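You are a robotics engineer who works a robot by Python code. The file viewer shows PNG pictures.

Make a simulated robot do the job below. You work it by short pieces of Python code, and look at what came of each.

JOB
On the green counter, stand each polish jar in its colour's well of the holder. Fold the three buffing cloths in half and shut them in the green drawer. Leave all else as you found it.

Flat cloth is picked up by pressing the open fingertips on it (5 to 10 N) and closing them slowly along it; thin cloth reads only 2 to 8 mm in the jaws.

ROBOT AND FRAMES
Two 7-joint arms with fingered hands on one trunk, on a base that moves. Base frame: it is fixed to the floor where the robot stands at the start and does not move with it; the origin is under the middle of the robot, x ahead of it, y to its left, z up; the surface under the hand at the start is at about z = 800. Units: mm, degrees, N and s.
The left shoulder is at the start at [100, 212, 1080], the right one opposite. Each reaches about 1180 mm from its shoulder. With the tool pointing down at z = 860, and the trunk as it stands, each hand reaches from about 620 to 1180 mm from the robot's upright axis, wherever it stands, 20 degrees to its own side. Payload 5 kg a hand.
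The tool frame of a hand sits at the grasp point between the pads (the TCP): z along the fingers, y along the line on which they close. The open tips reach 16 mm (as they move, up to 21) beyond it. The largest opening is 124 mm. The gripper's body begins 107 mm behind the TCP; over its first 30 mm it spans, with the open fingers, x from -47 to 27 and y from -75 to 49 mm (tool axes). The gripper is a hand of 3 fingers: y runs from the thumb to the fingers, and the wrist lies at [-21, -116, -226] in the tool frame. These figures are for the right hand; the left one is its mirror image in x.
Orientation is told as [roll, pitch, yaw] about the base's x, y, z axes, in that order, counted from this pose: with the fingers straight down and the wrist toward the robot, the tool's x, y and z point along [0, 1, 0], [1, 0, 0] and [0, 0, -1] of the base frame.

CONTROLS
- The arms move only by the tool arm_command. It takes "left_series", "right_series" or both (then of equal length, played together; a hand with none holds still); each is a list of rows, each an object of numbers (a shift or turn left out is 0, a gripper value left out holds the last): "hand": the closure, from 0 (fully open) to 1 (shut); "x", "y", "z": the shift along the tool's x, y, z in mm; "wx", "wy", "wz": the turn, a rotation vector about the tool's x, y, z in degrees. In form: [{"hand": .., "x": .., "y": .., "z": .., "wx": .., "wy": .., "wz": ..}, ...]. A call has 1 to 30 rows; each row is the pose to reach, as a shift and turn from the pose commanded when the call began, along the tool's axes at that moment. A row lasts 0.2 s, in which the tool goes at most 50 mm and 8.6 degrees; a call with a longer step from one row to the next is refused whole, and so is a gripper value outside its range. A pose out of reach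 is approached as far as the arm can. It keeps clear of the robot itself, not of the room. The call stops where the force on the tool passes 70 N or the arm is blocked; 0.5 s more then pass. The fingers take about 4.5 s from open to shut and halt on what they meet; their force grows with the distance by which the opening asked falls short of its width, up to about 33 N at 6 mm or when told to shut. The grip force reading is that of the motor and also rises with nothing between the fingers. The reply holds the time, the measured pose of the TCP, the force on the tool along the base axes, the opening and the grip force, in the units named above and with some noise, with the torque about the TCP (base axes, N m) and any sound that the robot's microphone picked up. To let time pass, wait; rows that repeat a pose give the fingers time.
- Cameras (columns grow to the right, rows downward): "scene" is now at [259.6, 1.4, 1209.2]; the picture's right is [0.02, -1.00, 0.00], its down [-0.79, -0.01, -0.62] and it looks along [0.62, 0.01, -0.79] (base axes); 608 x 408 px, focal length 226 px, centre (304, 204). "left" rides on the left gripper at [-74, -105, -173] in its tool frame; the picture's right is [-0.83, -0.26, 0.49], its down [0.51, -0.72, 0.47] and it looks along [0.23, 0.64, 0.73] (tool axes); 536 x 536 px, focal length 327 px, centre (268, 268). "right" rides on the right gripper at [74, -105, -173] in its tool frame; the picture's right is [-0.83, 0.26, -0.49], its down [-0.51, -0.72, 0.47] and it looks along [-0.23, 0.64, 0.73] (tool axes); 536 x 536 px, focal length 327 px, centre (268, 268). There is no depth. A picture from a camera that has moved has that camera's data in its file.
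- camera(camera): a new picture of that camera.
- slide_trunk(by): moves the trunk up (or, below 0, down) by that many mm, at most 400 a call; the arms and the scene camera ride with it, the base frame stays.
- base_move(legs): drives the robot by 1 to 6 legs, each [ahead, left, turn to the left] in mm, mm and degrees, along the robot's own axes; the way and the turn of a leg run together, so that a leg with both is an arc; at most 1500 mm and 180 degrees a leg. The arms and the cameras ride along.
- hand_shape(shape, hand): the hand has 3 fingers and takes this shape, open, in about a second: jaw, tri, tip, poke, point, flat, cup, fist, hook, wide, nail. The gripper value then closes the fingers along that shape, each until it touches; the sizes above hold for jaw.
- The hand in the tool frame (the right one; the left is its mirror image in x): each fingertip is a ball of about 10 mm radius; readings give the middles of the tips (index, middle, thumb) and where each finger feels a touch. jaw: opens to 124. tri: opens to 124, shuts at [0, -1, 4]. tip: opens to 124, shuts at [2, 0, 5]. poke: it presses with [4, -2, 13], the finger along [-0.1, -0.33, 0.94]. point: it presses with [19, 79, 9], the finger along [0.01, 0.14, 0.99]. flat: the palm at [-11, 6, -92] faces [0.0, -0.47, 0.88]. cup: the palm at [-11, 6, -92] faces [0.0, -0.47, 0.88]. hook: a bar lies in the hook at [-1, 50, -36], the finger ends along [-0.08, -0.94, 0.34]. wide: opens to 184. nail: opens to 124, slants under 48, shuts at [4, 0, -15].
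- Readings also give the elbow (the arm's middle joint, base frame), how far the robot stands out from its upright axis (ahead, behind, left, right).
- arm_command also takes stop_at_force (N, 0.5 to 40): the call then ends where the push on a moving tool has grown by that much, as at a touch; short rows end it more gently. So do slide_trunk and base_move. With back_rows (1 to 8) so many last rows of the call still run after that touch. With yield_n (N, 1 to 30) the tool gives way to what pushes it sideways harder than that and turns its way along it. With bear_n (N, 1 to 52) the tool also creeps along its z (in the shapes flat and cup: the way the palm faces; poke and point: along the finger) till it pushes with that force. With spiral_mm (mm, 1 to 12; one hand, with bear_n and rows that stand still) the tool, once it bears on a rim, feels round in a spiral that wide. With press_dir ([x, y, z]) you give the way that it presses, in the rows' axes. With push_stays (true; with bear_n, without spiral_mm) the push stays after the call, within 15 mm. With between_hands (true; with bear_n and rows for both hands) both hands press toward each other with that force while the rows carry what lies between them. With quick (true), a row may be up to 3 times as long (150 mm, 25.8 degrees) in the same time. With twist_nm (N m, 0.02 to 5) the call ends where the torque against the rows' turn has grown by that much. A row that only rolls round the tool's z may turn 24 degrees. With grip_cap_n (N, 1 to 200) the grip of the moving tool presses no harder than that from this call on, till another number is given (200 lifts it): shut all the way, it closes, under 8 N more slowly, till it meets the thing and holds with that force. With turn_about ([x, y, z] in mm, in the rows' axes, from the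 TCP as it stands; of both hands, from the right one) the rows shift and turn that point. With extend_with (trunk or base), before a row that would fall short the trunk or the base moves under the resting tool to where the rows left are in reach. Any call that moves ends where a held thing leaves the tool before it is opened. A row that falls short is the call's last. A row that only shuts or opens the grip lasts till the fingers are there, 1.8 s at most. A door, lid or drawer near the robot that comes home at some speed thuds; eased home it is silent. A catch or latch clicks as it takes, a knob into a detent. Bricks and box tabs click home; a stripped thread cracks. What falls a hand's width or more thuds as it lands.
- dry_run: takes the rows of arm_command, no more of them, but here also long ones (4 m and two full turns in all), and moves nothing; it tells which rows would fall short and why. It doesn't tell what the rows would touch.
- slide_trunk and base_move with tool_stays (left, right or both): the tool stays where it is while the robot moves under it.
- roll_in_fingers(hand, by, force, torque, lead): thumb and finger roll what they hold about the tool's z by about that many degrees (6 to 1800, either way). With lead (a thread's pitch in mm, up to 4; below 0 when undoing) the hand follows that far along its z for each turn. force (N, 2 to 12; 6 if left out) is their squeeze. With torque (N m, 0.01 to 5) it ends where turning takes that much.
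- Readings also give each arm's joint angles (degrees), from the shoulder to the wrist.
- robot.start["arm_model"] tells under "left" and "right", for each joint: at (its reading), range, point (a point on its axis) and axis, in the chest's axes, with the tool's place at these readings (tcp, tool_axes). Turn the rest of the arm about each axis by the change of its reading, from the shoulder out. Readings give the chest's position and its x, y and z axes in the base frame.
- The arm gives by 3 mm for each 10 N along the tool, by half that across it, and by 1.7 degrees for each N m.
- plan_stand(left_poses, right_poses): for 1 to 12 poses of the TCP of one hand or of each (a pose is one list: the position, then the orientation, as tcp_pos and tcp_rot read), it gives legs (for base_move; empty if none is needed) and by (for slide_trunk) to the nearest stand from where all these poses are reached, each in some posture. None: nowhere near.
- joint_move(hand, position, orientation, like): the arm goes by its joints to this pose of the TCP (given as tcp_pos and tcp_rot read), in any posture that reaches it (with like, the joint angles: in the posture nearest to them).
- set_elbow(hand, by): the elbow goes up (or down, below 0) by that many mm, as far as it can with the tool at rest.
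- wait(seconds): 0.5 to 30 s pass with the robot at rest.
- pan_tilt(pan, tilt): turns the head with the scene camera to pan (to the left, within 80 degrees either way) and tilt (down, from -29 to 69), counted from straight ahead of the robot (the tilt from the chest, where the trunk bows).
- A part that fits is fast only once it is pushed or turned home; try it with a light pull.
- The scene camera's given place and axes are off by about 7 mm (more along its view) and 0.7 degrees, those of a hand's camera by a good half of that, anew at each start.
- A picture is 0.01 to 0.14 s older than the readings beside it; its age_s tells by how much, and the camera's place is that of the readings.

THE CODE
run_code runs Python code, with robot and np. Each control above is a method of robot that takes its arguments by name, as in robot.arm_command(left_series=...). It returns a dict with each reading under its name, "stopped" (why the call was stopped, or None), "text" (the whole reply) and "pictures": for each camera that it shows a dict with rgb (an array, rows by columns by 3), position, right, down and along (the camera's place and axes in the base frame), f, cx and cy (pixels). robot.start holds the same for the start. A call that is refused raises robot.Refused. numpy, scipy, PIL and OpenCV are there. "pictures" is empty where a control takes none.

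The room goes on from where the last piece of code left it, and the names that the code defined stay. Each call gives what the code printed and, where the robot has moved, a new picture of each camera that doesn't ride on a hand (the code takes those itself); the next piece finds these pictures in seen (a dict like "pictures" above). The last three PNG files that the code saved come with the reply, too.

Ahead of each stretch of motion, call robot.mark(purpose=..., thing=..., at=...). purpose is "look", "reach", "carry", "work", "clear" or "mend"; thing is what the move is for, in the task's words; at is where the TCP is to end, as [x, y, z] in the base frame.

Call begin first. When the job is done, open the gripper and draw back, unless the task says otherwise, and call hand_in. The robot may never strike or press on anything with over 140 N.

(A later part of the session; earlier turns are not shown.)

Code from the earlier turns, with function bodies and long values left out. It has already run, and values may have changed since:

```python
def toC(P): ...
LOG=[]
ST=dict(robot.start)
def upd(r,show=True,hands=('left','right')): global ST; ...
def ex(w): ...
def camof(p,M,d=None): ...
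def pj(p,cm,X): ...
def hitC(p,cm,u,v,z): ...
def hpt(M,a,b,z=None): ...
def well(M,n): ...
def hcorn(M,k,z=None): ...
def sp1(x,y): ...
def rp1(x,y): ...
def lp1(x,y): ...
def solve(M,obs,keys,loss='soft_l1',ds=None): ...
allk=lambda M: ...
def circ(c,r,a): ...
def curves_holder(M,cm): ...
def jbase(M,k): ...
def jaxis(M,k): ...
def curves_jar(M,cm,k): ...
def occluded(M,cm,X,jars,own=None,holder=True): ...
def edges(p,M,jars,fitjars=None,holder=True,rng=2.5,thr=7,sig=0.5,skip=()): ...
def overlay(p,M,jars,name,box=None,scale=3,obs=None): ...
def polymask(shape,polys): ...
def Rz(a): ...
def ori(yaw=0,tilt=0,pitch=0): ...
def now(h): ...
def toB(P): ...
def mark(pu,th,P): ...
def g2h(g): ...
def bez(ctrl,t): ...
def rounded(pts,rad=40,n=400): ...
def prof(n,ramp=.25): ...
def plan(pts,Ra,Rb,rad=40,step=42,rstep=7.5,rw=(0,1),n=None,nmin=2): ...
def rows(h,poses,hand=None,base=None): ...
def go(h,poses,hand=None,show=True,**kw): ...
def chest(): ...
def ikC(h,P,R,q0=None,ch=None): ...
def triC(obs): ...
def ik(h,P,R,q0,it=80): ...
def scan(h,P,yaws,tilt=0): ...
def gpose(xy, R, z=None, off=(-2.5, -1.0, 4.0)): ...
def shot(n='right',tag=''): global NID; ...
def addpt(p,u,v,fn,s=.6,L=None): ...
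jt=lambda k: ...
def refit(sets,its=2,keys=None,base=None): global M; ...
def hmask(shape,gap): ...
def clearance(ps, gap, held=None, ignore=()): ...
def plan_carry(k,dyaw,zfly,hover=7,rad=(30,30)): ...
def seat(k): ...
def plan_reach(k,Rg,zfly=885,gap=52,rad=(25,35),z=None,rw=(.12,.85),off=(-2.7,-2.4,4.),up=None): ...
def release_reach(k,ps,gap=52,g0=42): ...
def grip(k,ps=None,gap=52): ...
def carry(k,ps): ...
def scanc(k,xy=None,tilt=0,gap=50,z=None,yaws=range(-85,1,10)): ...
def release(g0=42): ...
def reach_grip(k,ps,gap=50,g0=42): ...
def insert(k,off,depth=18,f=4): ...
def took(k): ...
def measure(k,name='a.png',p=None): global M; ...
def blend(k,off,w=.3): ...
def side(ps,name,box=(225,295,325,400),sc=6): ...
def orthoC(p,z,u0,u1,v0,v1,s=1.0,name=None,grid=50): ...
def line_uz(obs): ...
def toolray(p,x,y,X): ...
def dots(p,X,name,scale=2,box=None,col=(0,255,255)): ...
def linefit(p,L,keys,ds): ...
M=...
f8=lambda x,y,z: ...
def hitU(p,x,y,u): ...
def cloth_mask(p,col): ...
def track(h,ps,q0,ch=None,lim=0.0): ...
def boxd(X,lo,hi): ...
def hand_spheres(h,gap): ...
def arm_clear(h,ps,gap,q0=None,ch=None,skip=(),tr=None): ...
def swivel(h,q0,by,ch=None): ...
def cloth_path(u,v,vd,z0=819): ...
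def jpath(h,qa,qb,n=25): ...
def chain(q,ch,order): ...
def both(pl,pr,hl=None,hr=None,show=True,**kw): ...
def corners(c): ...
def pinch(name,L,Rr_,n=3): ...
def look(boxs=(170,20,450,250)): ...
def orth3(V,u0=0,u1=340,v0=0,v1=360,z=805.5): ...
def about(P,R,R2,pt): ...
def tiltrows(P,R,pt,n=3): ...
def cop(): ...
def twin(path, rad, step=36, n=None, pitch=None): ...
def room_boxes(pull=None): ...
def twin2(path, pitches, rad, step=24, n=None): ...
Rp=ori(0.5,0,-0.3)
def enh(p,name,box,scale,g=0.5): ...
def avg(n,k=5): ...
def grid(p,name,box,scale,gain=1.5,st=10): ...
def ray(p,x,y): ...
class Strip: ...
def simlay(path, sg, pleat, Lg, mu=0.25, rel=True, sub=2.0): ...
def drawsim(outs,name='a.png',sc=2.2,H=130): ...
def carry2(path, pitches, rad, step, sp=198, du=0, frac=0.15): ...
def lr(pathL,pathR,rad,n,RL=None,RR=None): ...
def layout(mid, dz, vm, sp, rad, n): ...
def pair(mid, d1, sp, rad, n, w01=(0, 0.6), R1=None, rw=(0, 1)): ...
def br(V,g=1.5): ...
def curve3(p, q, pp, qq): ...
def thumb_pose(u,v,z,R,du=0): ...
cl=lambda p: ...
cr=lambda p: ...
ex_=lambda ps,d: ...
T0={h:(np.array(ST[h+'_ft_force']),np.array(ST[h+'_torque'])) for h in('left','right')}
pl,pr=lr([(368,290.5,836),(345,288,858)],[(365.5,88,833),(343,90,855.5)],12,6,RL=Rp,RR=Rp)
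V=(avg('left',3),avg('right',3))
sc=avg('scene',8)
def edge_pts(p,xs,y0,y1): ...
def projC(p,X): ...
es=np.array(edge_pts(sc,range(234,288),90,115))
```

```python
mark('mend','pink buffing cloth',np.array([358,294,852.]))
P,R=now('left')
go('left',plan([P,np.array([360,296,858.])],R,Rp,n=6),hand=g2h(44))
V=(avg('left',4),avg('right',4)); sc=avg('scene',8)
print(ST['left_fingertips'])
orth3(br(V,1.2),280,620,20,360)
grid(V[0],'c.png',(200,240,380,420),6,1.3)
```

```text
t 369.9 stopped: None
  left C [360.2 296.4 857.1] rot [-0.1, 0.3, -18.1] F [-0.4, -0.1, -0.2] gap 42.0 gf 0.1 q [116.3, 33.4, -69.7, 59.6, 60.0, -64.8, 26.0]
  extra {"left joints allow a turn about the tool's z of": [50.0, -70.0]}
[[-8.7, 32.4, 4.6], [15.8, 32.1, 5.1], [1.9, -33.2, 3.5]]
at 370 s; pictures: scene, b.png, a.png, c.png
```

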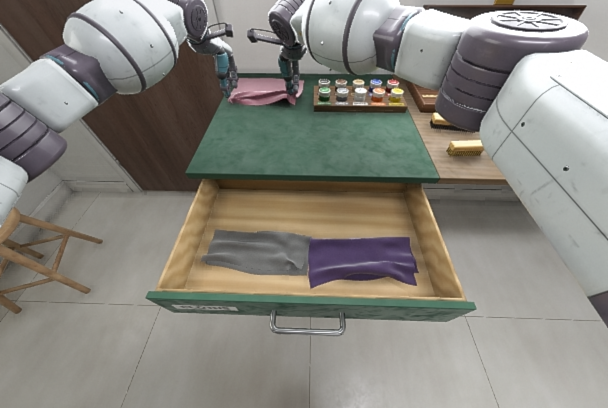

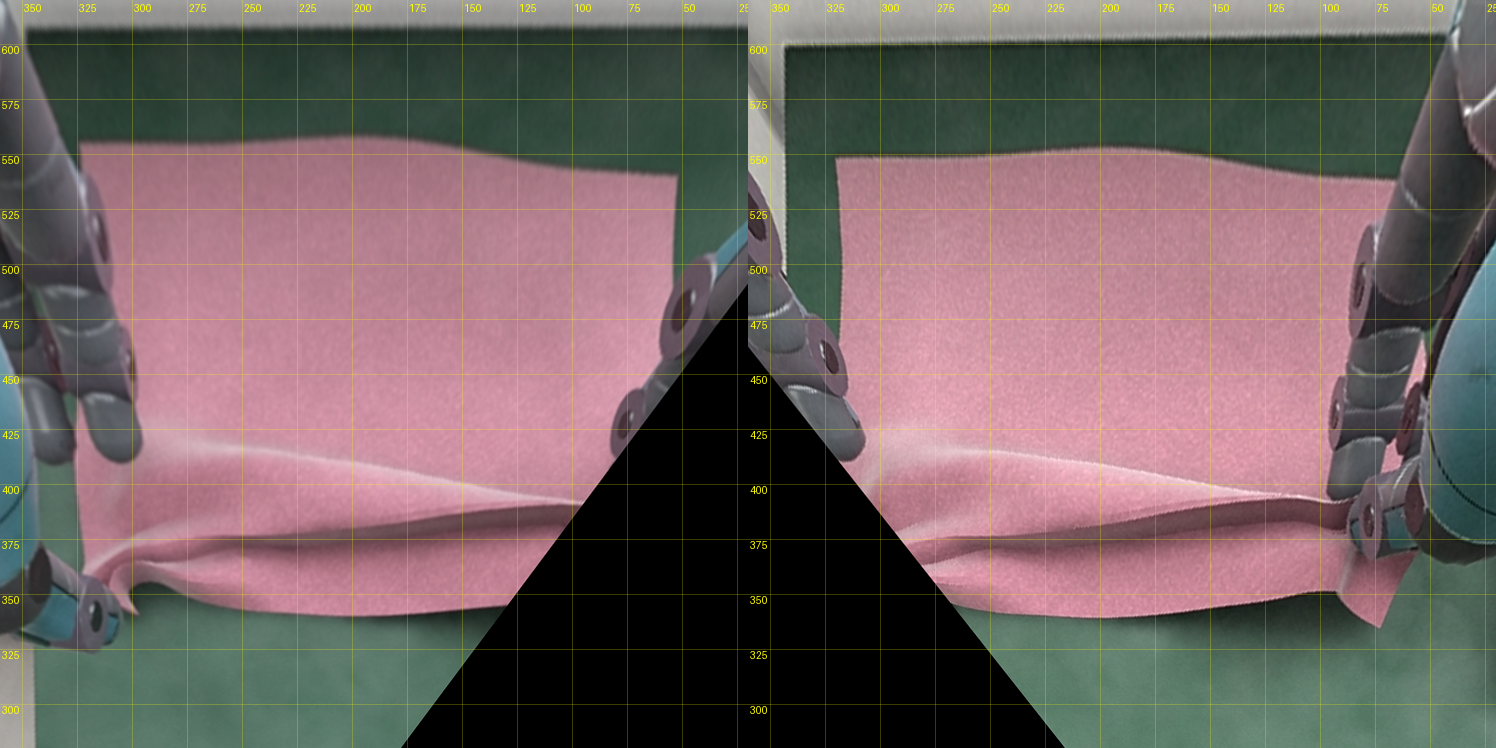

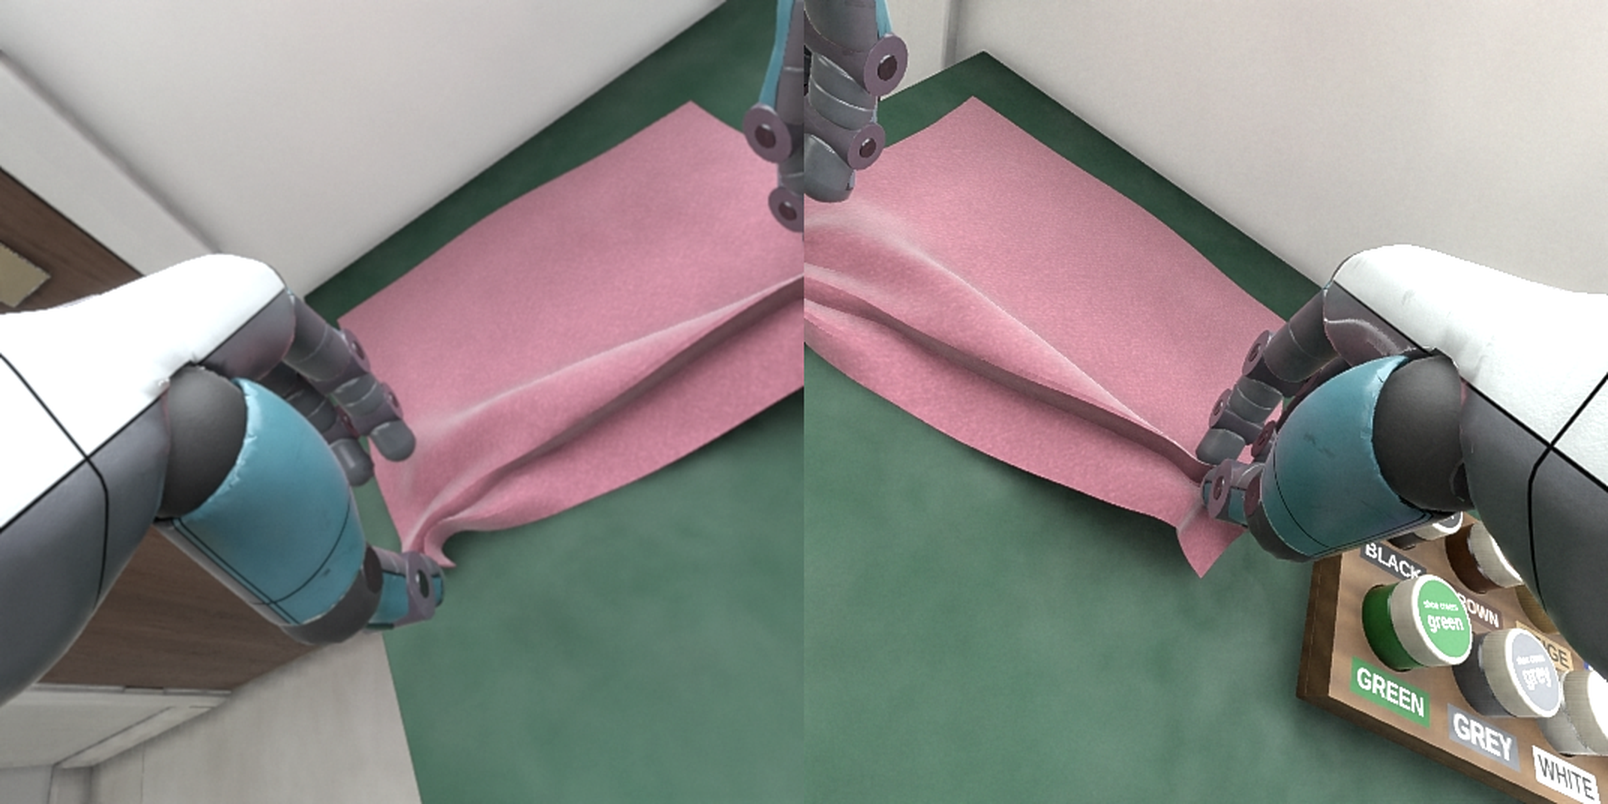

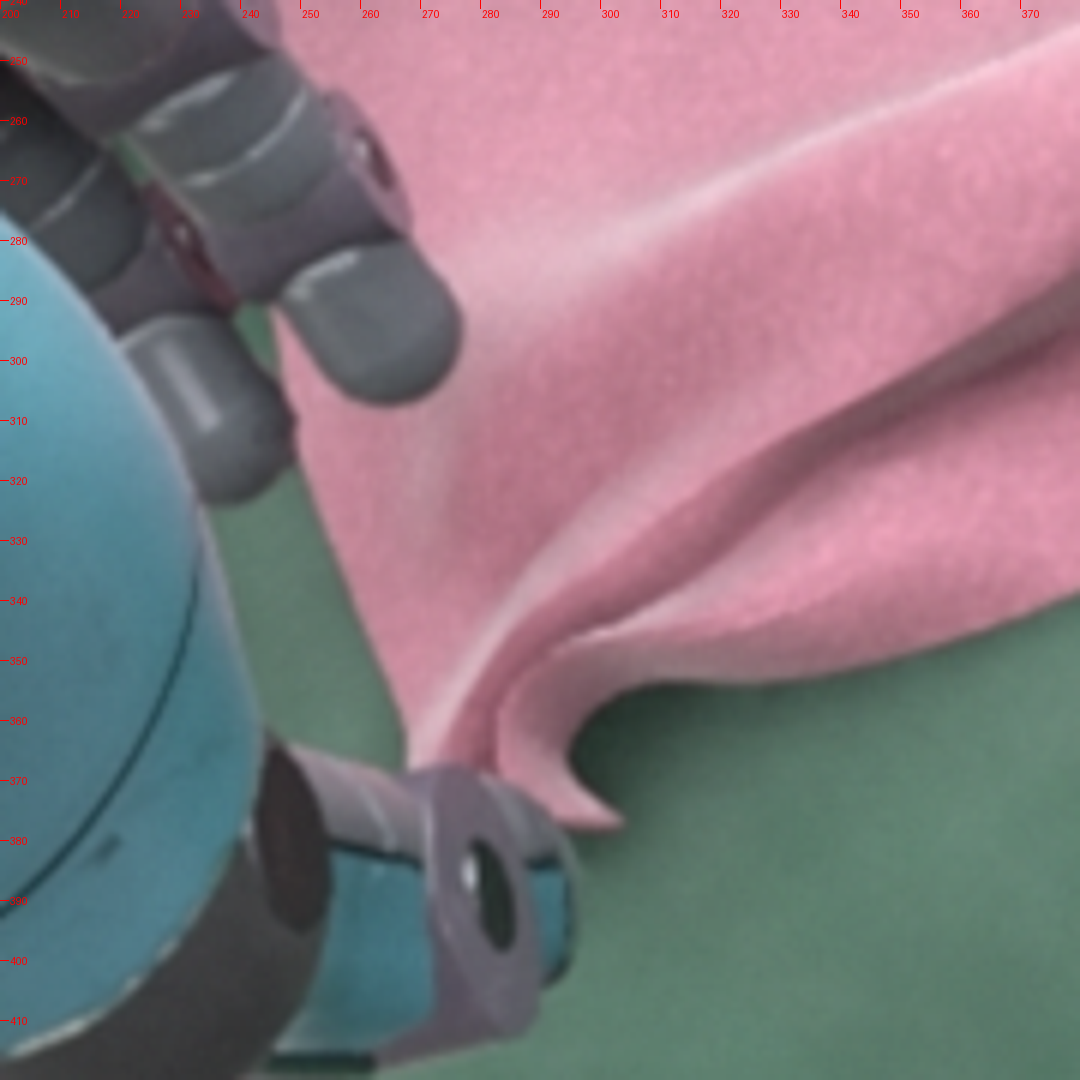

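```python
grid(sc,'a.png',(215,80,275,115),20,1.2,st=5)
grid(V[0],'b.png',(250,230,450,400),6,1.3)
print(camof(sc,M)[1],camof(V[0],M)[1],camof(V[1],M)[1])
```

```text
[-418.36    9.36 1216.32] [ 254.37  221.48 1031.45] [ 247.02  163.7  1017.88]
at 370 s; pictures: a.png, b.png
```

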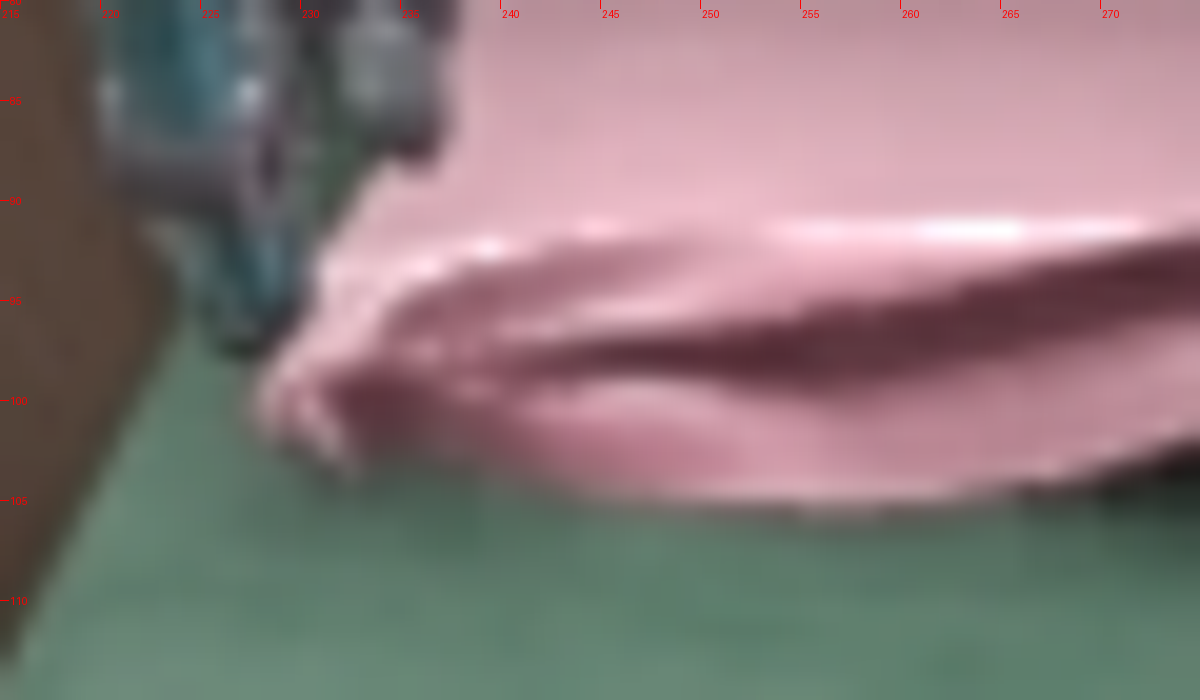

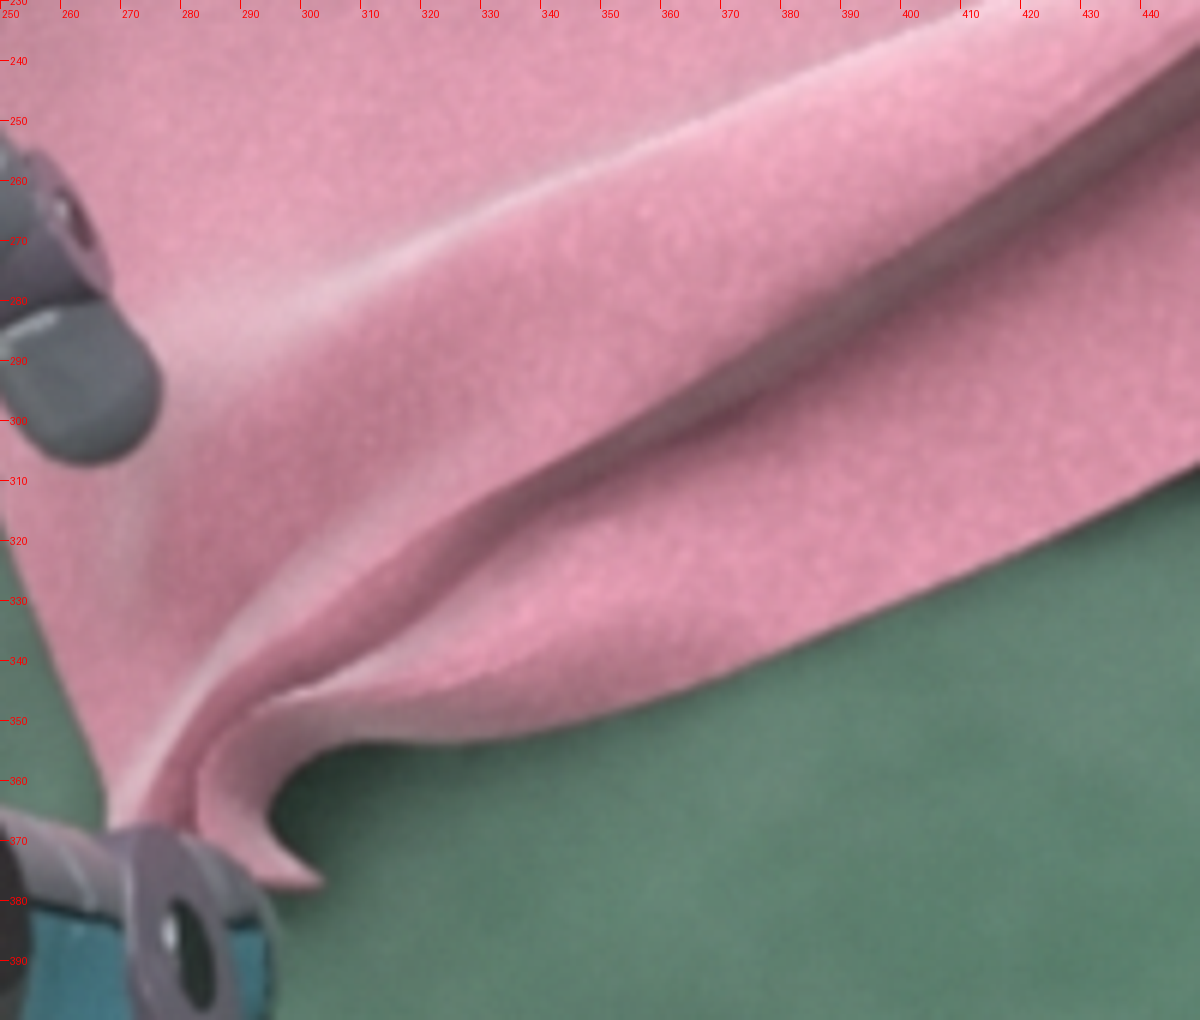

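```python
def curve3(pts,es):
    es=np.array(es,float); cm=camof(V[0],M)
    for x,y in pts:
        best=None
        for z in np.arange(800,850,.25):
            X=hitC(V[0],cm,x,y,z); a,b=projC(sc,X); e=abs(b-np.interp(a,es[:,0],es[:,1]))
            if best is None or e<best[0]: best=(round(e,2),np.round(X,1),round(a,1))
        print(x,y,best)
print('hem');curve3([(300,356),(310,353.5),(325,353.5),(350,350)],[(233,101),(236,101.2),(238,101.8),(240,103),(244,104.6),(250,105.3)])
print('ridge1');curve3([(295,346.5),(305,344),(320,337)],[(233,98.5),(238,99),(244,99.3),(250,99.2)])
print('ridge2');curve3([(285,343),(300,329),(315,320),(335,309)],[(231,98),(236,97.5),(242,97),(248,96.3),(255,95.5)])
print('wave');curve3([(290,285),(310,278),(340,263)],[(233,94.5),(236,93.4),(240,92.3),(245,91.6),(255,91.5)])
```

```text
hem
300 356 (np.float64(0.0), array([353.6, 292.4, 811.8]), np.float64(233.9))
310 353.5 (np.float64(0.01), array([351.5, 284.3, 812.5]), np.float64(236.0))
325 353.5 (np.float64(0.01), array([346.9, 274.2, 811.5]), np.float64(238.6))
350 350 (np.float64(0.02), array([343.5, 257.8, 805.8]), np.float64(243.4))
ridge1
295 346.5 (np.float64(0.0), array([359.2, 291.7, 817.8]), np.float64(234.1))
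305 344 (np.float64(0.01), array([357.1, 283.7, 818.2]), np.float64(236.1))
320 337 (np.float64(0.01), array([357. , 271.6, 817.5]), np.float64(239.6))
ridge2
285 343 (np.float64(0.02), array([365.8, 298.5, 817. ]), np.float64(232.6))
300 329 (np.float64(0.01), array([370.7, 283.8, 816.5]), np.float64(237.1))
315 320 (np.float64(0.0), array([370.8, 270.2, 817.8]), np.float64(240.8))
335 309 (np.float64(0.02), array([369.6, 252.8, 820.5]), np.float64(245.4))
wave
290 285 (np.float64(0.01), array([411.4, 278.9, 815.8]), np.float64(240.9))
310 278 (np.float64(0.01), array([403.1, 260. , 822. ]), np.float64(245.2))
340 263 (np.float64(0.01), array([399.9, 233.9, 824.2]), np.float64(252.0))
at 370 s; pictures: none, as the robot has not moved
```

```python
mark('mend','pink buffing cloth',np.array([364,284,821.]))
P,R=now('left')
Rq=ori(0.5,0,0.0)
go('left',plan([P,np.array([363.5,284,844.]),np.array([364,284,825.5])],R,Rq,rad=12,n=6),hand=g2h(33))
T0['left']=(np.array(ST['left_ft_force']),np.array(ST['left_torque']))
V=(avg('left',3),avg('right',3))
print(ST['left_fingertips'])
grid(V[0],'c.png',(200,240,380,420),6,1.3)
```

```text
t 371.5 stopped: None
  left C [364.1 283.4 825.7] rot [-0.1, 0.3, -18.6] F [-0.4, 0.0, 0.1] gap 31.1 gf 0.2 q [114.3, 32.1, -69.7, 58.6, 58.7, -62.8, 26.3]
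  extra {"left joints allow a turn about the tool's z of": [50.0, -50.0]}
[[-7.8, 26.6, 4.9], [16.0, 26.1, 5.7], [0.3, -27.4, 4.3]]
at 372 s; pictures: scene, c.png
```

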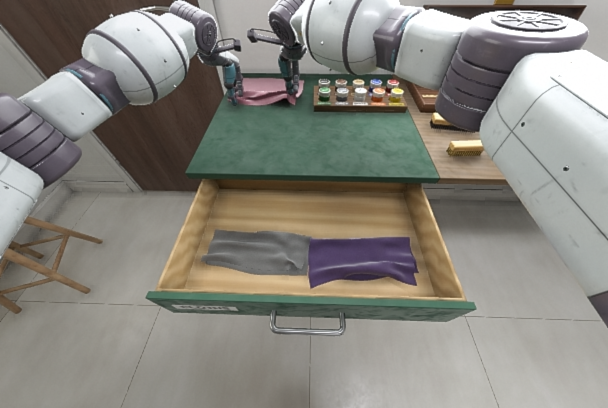

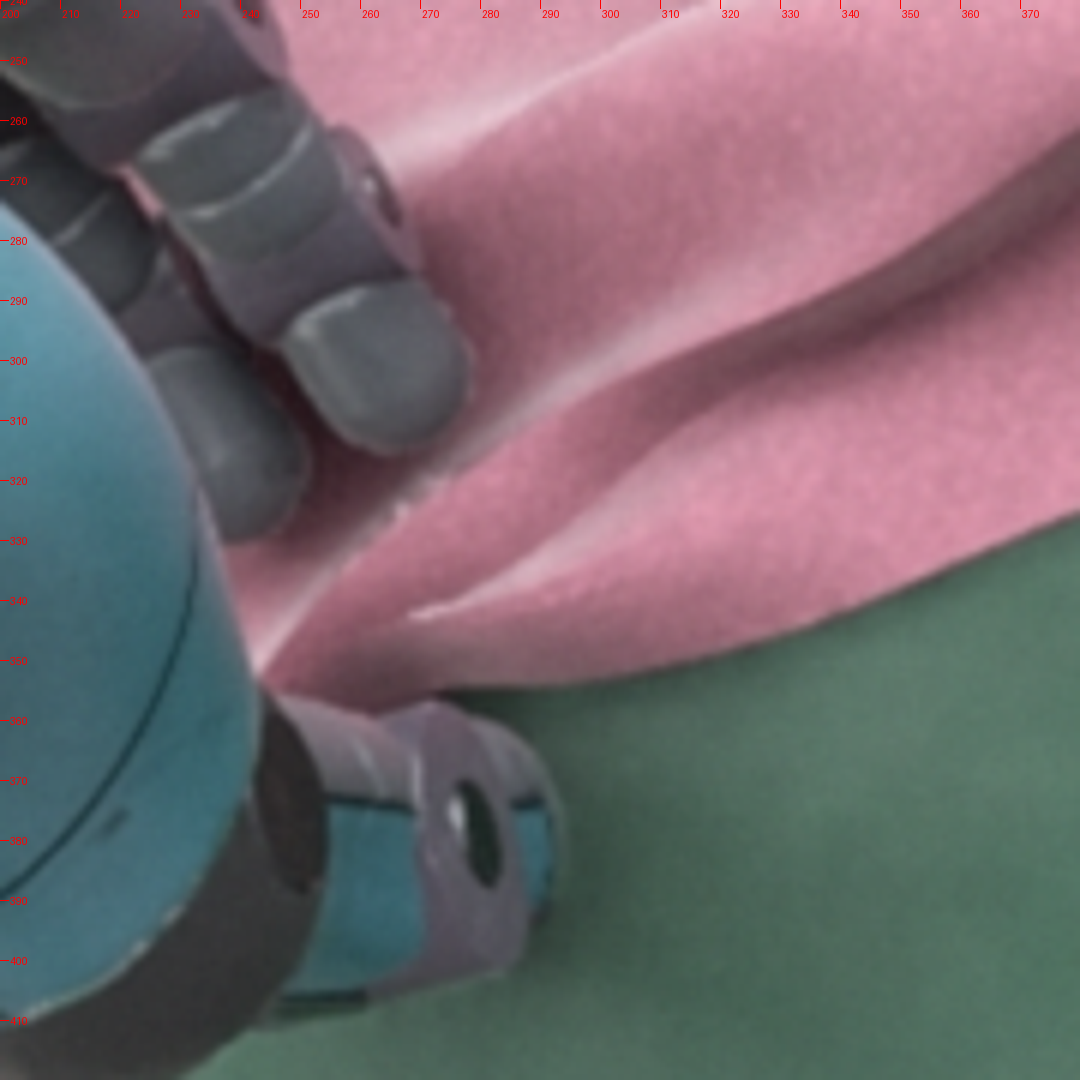

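```python
r=upd(robot.arm_command(left_series=[dict(z=0)]*6+[dict(hand=1.0)]*3,bear_n=8),hands=('left',))
print(ST['left_fingertips'])
P,R=now('left')
mark('carry','pink buffing cloth',np.array([348,286,852.]))
go('left',plan([P,np.array([363,284.5,836.]),np.array([348,287,852.])],R,Rp,rad=12,n=6))
print(ST['left_fingertips'])
V=(avg('left',3),avg('right',3)); sc=avg('scene',6)
orth3(br(V,1.2),280,620,20,360)
grid(sc,'c.png',(205,55,325,125),11,1.3)
```

```text
t 375.3 stopped: None
  left C [364.1 283.3 821.8] rot [-0.1, -0.1, -18.7] F [-1.0, 0.0, 7.4] gap 0.0 gf 33.0 q [113.8, 32.1, -69.5, 58.7, 58.3, -62.2, 26.3]
  extra {'left_mean force': [0.26, 0.24, 6.91], 'left_touch': [None, None, [-7.0, -9.2, 15.4]], 'right_mean force': [0.37, -0.27, 0.05], "left joints allow a turn about the tool's z of": [50.0, -50.0]}
[[-9.6, 15.6, 4.3], [17.3, 3.5, 3.9], [-3.3, -4.3, 3.4]]
t 377.0 stopped: None
  left C [348.2 287.3 847.4] rot [0.0, 0.4, -18.1] F [-0.4, -0.3, -0.3] gap 0.0 gf 32.8 q [114.6, 34.3, -68.7, 63.1, 58.2, -65.7, 28.1]
  extra {"left joints allow a turn about the tool's z of": [60.0, -50.0]}
[[-9.6, 15.6, 4.3], [17.3, 3.5, 3.9], [-3.3, -4.3, 3.4]]
at 378 s; pictures: scene, b.png, a.png, c.png
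```

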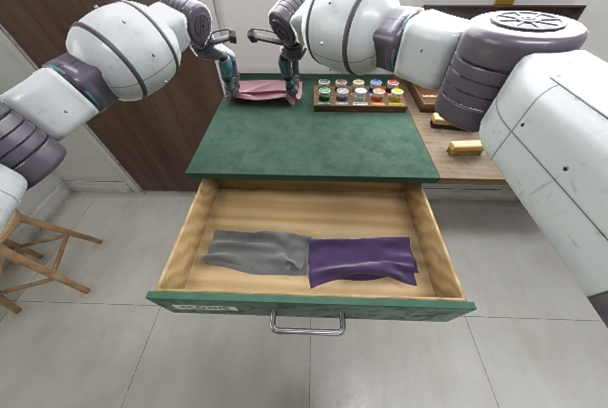

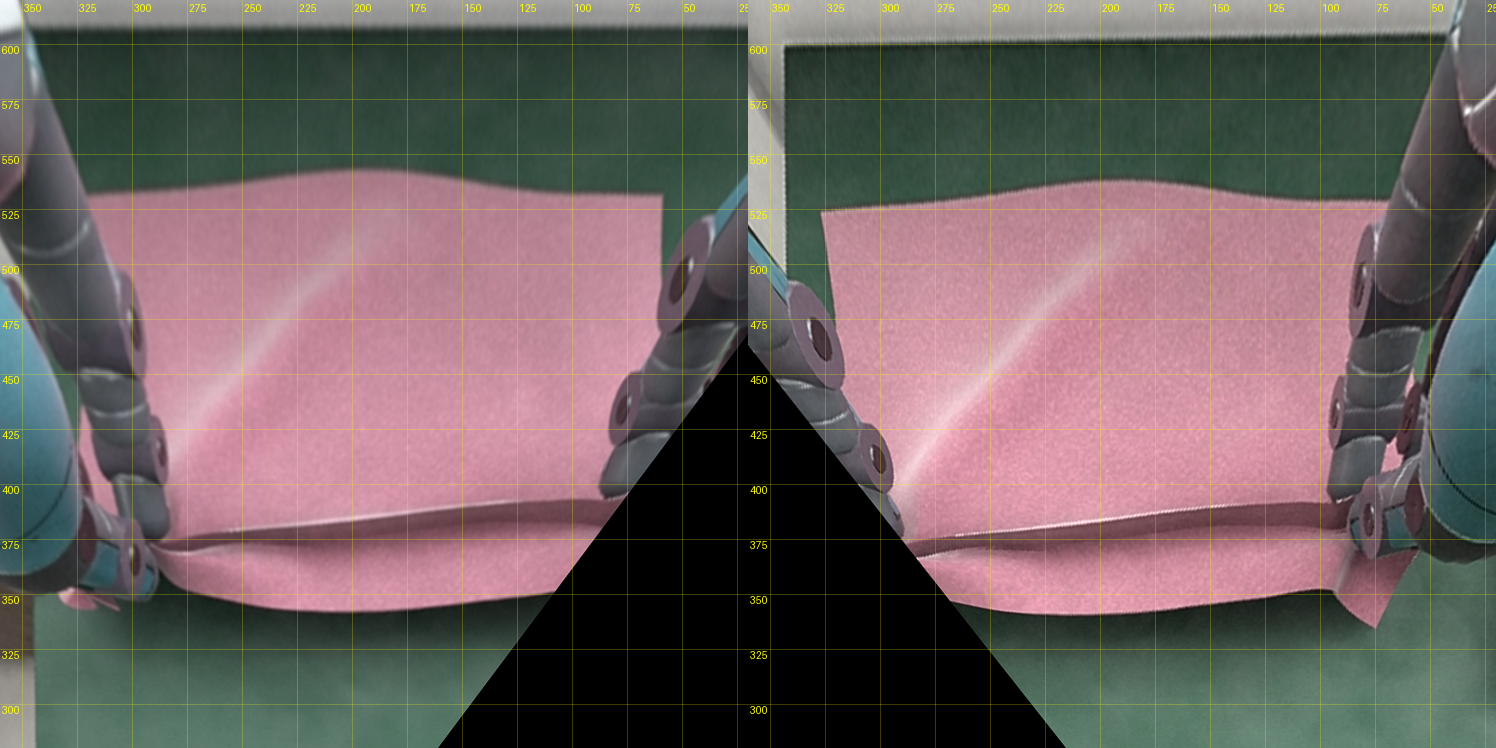

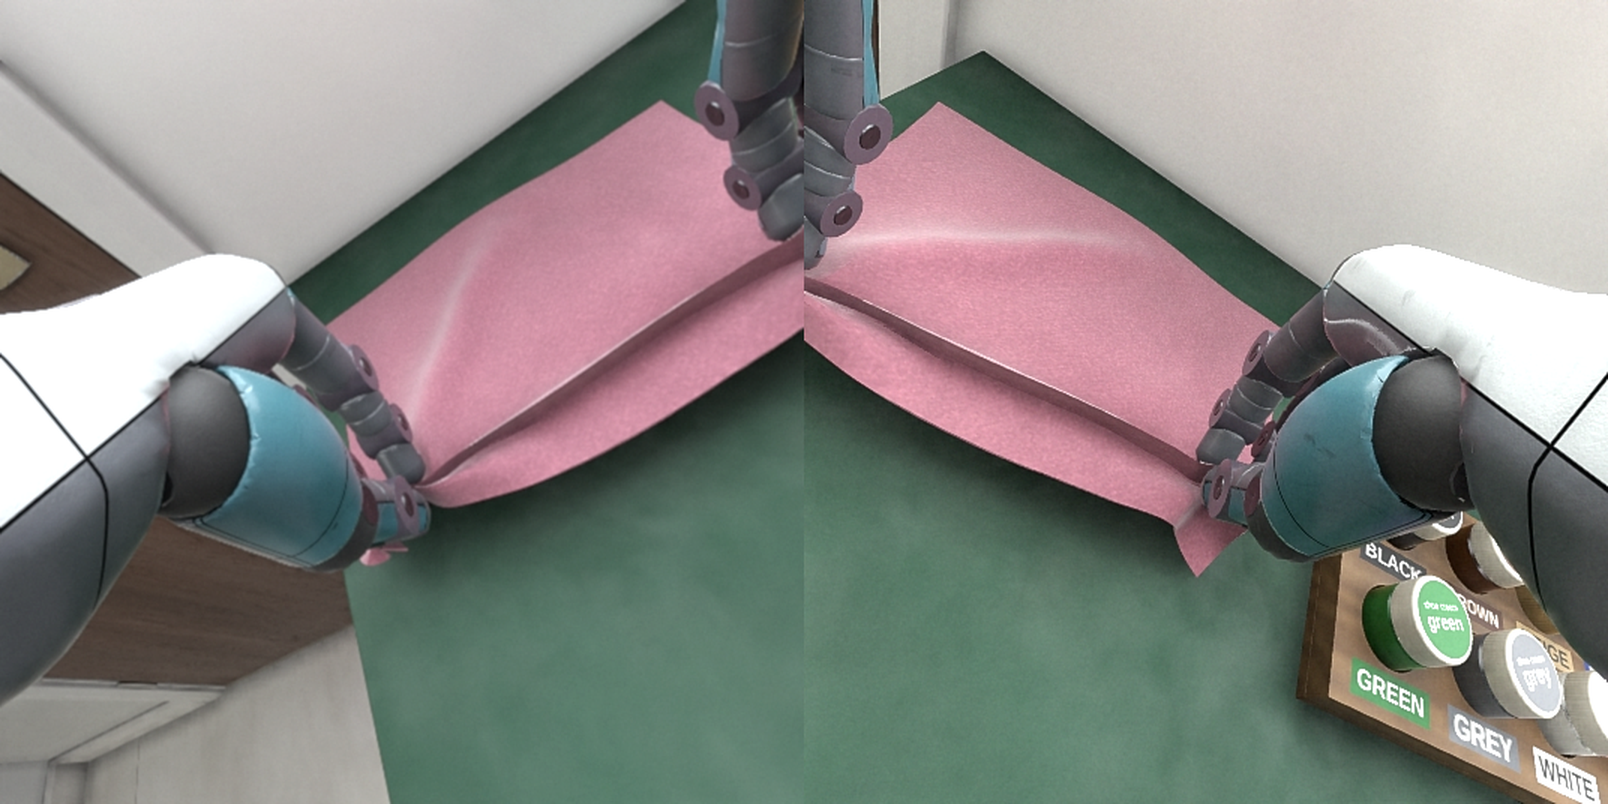

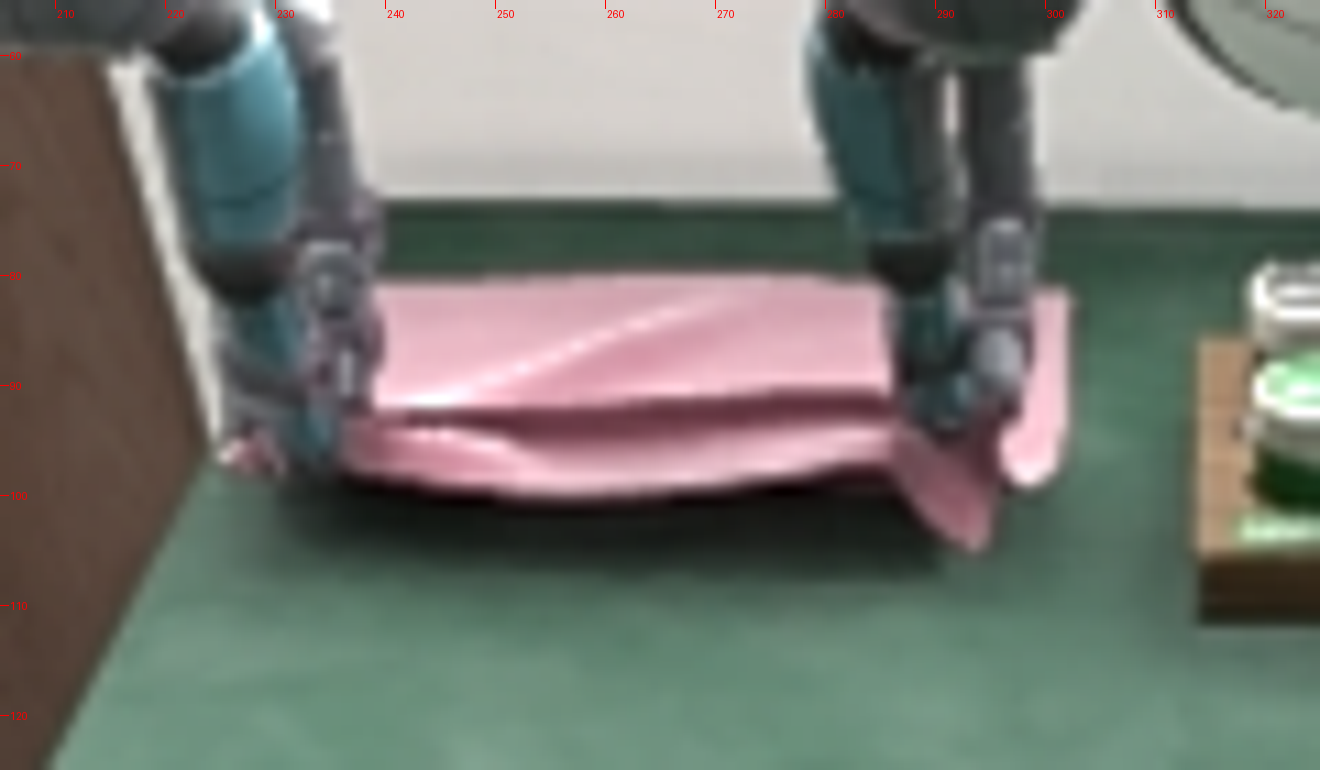

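```python
import linecache
ks=[k for k in linecache.cache if not k.startswith('/usr') and not k.endswith('.py')]
print(len(ks),ks[-3:])
for i in list(range(88,96))+list(range(103,118)):
    l=LOG[i]; print(i,l['clock'],[(h[0],np.round(toC(l[h+'_tcp_pos']),1).tolist(),l[h+'_tcp_rot'][:2],l[h+'_finger_gap']) for h in('left','right') if h+'_tcp_pos' in l])
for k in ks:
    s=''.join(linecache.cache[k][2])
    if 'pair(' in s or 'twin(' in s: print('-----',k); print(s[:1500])
```

```text
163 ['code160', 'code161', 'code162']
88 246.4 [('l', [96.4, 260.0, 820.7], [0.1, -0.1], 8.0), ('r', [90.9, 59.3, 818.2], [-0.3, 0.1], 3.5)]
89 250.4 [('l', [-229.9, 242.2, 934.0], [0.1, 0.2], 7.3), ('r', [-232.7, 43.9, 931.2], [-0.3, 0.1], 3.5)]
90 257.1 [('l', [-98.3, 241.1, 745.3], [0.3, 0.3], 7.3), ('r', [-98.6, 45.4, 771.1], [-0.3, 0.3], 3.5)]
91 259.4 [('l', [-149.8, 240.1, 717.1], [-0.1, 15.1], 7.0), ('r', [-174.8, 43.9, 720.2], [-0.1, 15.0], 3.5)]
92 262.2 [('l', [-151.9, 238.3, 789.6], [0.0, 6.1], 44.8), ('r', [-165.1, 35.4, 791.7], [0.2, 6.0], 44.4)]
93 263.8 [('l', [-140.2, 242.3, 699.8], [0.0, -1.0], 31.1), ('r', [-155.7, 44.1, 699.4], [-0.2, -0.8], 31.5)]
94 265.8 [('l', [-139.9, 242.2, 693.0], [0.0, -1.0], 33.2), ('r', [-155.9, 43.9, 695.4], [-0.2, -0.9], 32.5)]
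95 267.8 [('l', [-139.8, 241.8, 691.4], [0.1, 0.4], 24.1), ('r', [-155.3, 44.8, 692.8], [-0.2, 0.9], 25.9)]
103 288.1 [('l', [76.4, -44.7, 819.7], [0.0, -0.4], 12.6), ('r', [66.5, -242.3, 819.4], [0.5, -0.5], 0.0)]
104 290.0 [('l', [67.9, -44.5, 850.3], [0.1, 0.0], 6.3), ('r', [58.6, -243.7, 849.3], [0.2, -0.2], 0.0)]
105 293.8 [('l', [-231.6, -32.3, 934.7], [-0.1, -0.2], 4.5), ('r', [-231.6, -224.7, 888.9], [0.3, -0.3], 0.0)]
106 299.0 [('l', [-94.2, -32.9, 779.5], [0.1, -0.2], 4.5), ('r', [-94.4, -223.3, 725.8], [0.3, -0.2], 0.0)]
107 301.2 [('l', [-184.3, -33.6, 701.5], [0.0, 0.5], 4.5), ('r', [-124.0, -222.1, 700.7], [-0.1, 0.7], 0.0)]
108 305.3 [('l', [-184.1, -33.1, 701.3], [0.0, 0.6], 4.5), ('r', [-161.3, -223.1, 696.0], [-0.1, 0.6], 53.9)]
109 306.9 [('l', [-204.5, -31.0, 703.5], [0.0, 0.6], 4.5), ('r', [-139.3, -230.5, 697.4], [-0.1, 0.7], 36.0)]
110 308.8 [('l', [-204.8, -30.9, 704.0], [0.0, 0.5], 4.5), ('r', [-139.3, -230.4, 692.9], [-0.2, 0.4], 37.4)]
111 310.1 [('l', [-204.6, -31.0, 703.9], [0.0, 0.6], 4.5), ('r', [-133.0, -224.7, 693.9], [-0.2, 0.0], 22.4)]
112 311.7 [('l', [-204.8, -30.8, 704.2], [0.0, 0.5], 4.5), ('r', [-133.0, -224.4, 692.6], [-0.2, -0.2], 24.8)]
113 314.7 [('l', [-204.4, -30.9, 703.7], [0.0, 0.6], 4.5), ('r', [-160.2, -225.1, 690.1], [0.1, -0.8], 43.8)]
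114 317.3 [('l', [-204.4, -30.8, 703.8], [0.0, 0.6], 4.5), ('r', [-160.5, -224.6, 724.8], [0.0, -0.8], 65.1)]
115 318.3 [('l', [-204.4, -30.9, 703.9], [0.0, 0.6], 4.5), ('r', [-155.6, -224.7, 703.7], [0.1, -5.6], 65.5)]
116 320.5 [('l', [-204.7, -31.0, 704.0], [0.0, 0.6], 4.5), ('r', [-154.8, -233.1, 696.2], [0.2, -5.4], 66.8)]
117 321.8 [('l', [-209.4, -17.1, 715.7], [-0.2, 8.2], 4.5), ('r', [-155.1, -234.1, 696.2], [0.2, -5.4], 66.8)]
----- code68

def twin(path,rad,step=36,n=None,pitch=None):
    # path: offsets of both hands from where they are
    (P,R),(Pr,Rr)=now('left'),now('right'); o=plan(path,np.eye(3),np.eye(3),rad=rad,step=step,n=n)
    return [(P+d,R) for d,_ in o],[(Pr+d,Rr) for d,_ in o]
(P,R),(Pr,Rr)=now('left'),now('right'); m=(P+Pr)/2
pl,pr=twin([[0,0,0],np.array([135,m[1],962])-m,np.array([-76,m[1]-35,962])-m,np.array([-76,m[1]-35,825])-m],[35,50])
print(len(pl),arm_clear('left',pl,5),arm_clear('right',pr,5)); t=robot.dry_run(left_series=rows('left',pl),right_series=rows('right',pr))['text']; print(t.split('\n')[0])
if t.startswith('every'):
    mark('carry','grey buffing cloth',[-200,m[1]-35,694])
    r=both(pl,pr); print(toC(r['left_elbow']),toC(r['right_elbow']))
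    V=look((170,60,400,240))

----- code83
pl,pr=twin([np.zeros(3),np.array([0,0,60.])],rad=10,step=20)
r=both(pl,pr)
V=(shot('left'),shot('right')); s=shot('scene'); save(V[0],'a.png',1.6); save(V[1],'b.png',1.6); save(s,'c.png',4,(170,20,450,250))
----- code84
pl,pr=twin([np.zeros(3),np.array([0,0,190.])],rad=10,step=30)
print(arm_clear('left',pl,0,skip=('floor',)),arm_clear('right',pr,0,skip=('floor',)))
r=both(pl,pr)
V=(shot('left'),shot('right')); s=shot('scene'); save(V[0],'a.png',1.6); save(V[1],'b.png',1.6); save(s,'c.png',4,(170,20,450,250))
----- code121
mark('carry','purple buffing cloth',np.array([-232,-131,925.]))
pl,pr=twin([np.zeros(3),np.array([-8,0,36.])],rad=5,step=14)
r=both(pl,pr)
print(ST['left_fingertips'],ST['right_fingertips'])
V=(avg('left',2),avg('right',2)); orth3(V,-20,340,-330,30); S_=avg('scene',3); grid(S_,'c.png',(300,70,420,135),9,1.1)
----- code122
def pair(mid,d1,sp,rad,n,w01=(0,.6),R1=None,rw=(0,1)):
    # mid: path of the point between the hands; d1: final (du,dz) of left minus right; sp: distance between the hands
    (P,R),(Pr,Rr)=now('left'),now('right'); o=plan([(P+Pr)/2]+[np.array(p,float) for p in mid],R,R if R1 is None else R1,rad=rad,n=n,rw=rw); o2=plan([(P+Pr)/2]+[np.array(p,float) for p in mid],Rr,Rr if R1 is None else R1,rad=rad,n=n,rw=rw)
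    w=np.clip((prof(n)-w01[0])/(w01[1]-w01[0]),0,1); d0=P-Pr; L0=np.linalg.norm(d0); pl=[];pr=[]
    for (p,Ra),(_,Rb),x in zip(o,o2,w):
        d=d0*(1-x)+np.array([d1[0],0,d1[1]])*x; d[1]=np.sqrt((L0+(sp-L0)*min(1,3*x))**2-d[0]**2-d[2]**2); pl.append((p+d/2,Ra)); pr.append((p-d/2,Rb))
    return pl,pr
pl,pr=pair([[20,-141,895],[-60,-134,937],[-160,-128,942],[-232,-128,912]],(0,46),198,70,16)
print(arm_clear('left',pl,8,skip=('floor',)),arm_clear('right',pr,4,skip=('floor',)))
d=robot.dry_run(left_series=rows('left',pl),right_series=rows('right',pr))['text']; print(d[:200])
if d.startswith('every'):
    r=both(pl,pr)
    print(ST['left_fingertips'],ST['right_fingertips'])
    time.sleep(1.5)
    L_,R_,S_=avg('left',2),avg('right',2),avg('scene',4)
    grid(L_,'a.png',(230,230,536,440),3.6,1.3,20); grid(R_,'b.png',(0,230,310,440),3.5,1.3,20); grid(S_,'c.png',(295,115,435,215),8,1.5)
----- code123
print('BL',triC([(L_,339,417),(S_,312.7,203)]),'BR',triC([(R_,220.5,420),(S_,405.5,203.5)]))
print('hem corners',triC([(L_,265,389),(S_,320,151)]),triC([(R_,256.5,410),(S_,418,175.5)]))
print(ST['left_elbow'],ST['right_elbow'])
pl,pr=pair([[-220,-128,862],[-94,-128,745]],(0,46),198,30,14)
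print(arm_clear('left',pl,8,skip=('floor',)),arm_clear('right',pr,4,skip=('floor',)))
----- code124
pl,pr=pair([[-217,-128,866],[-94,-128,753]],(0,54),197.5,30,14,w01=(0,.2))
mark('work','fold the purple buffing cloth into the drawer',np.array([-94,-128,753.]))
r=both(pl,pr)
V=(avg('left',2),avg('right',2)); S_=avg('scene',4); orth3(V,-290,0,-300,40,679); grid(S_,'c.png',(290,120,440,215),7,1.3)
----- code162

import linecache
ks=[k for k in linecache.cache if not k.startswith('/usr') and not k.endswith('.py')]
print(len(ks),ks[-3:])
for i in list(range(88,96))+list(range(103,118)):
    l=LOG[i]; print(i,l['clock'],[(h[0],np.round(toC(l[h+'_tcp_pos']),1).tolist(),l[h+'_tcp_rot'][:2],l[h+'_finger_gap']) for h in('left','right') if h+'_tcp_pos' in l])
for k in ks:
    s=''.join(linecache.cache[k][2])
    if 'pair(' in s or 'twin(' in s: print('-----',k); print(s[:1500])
at 378 s; pictures: none, as the robot has not moved
```

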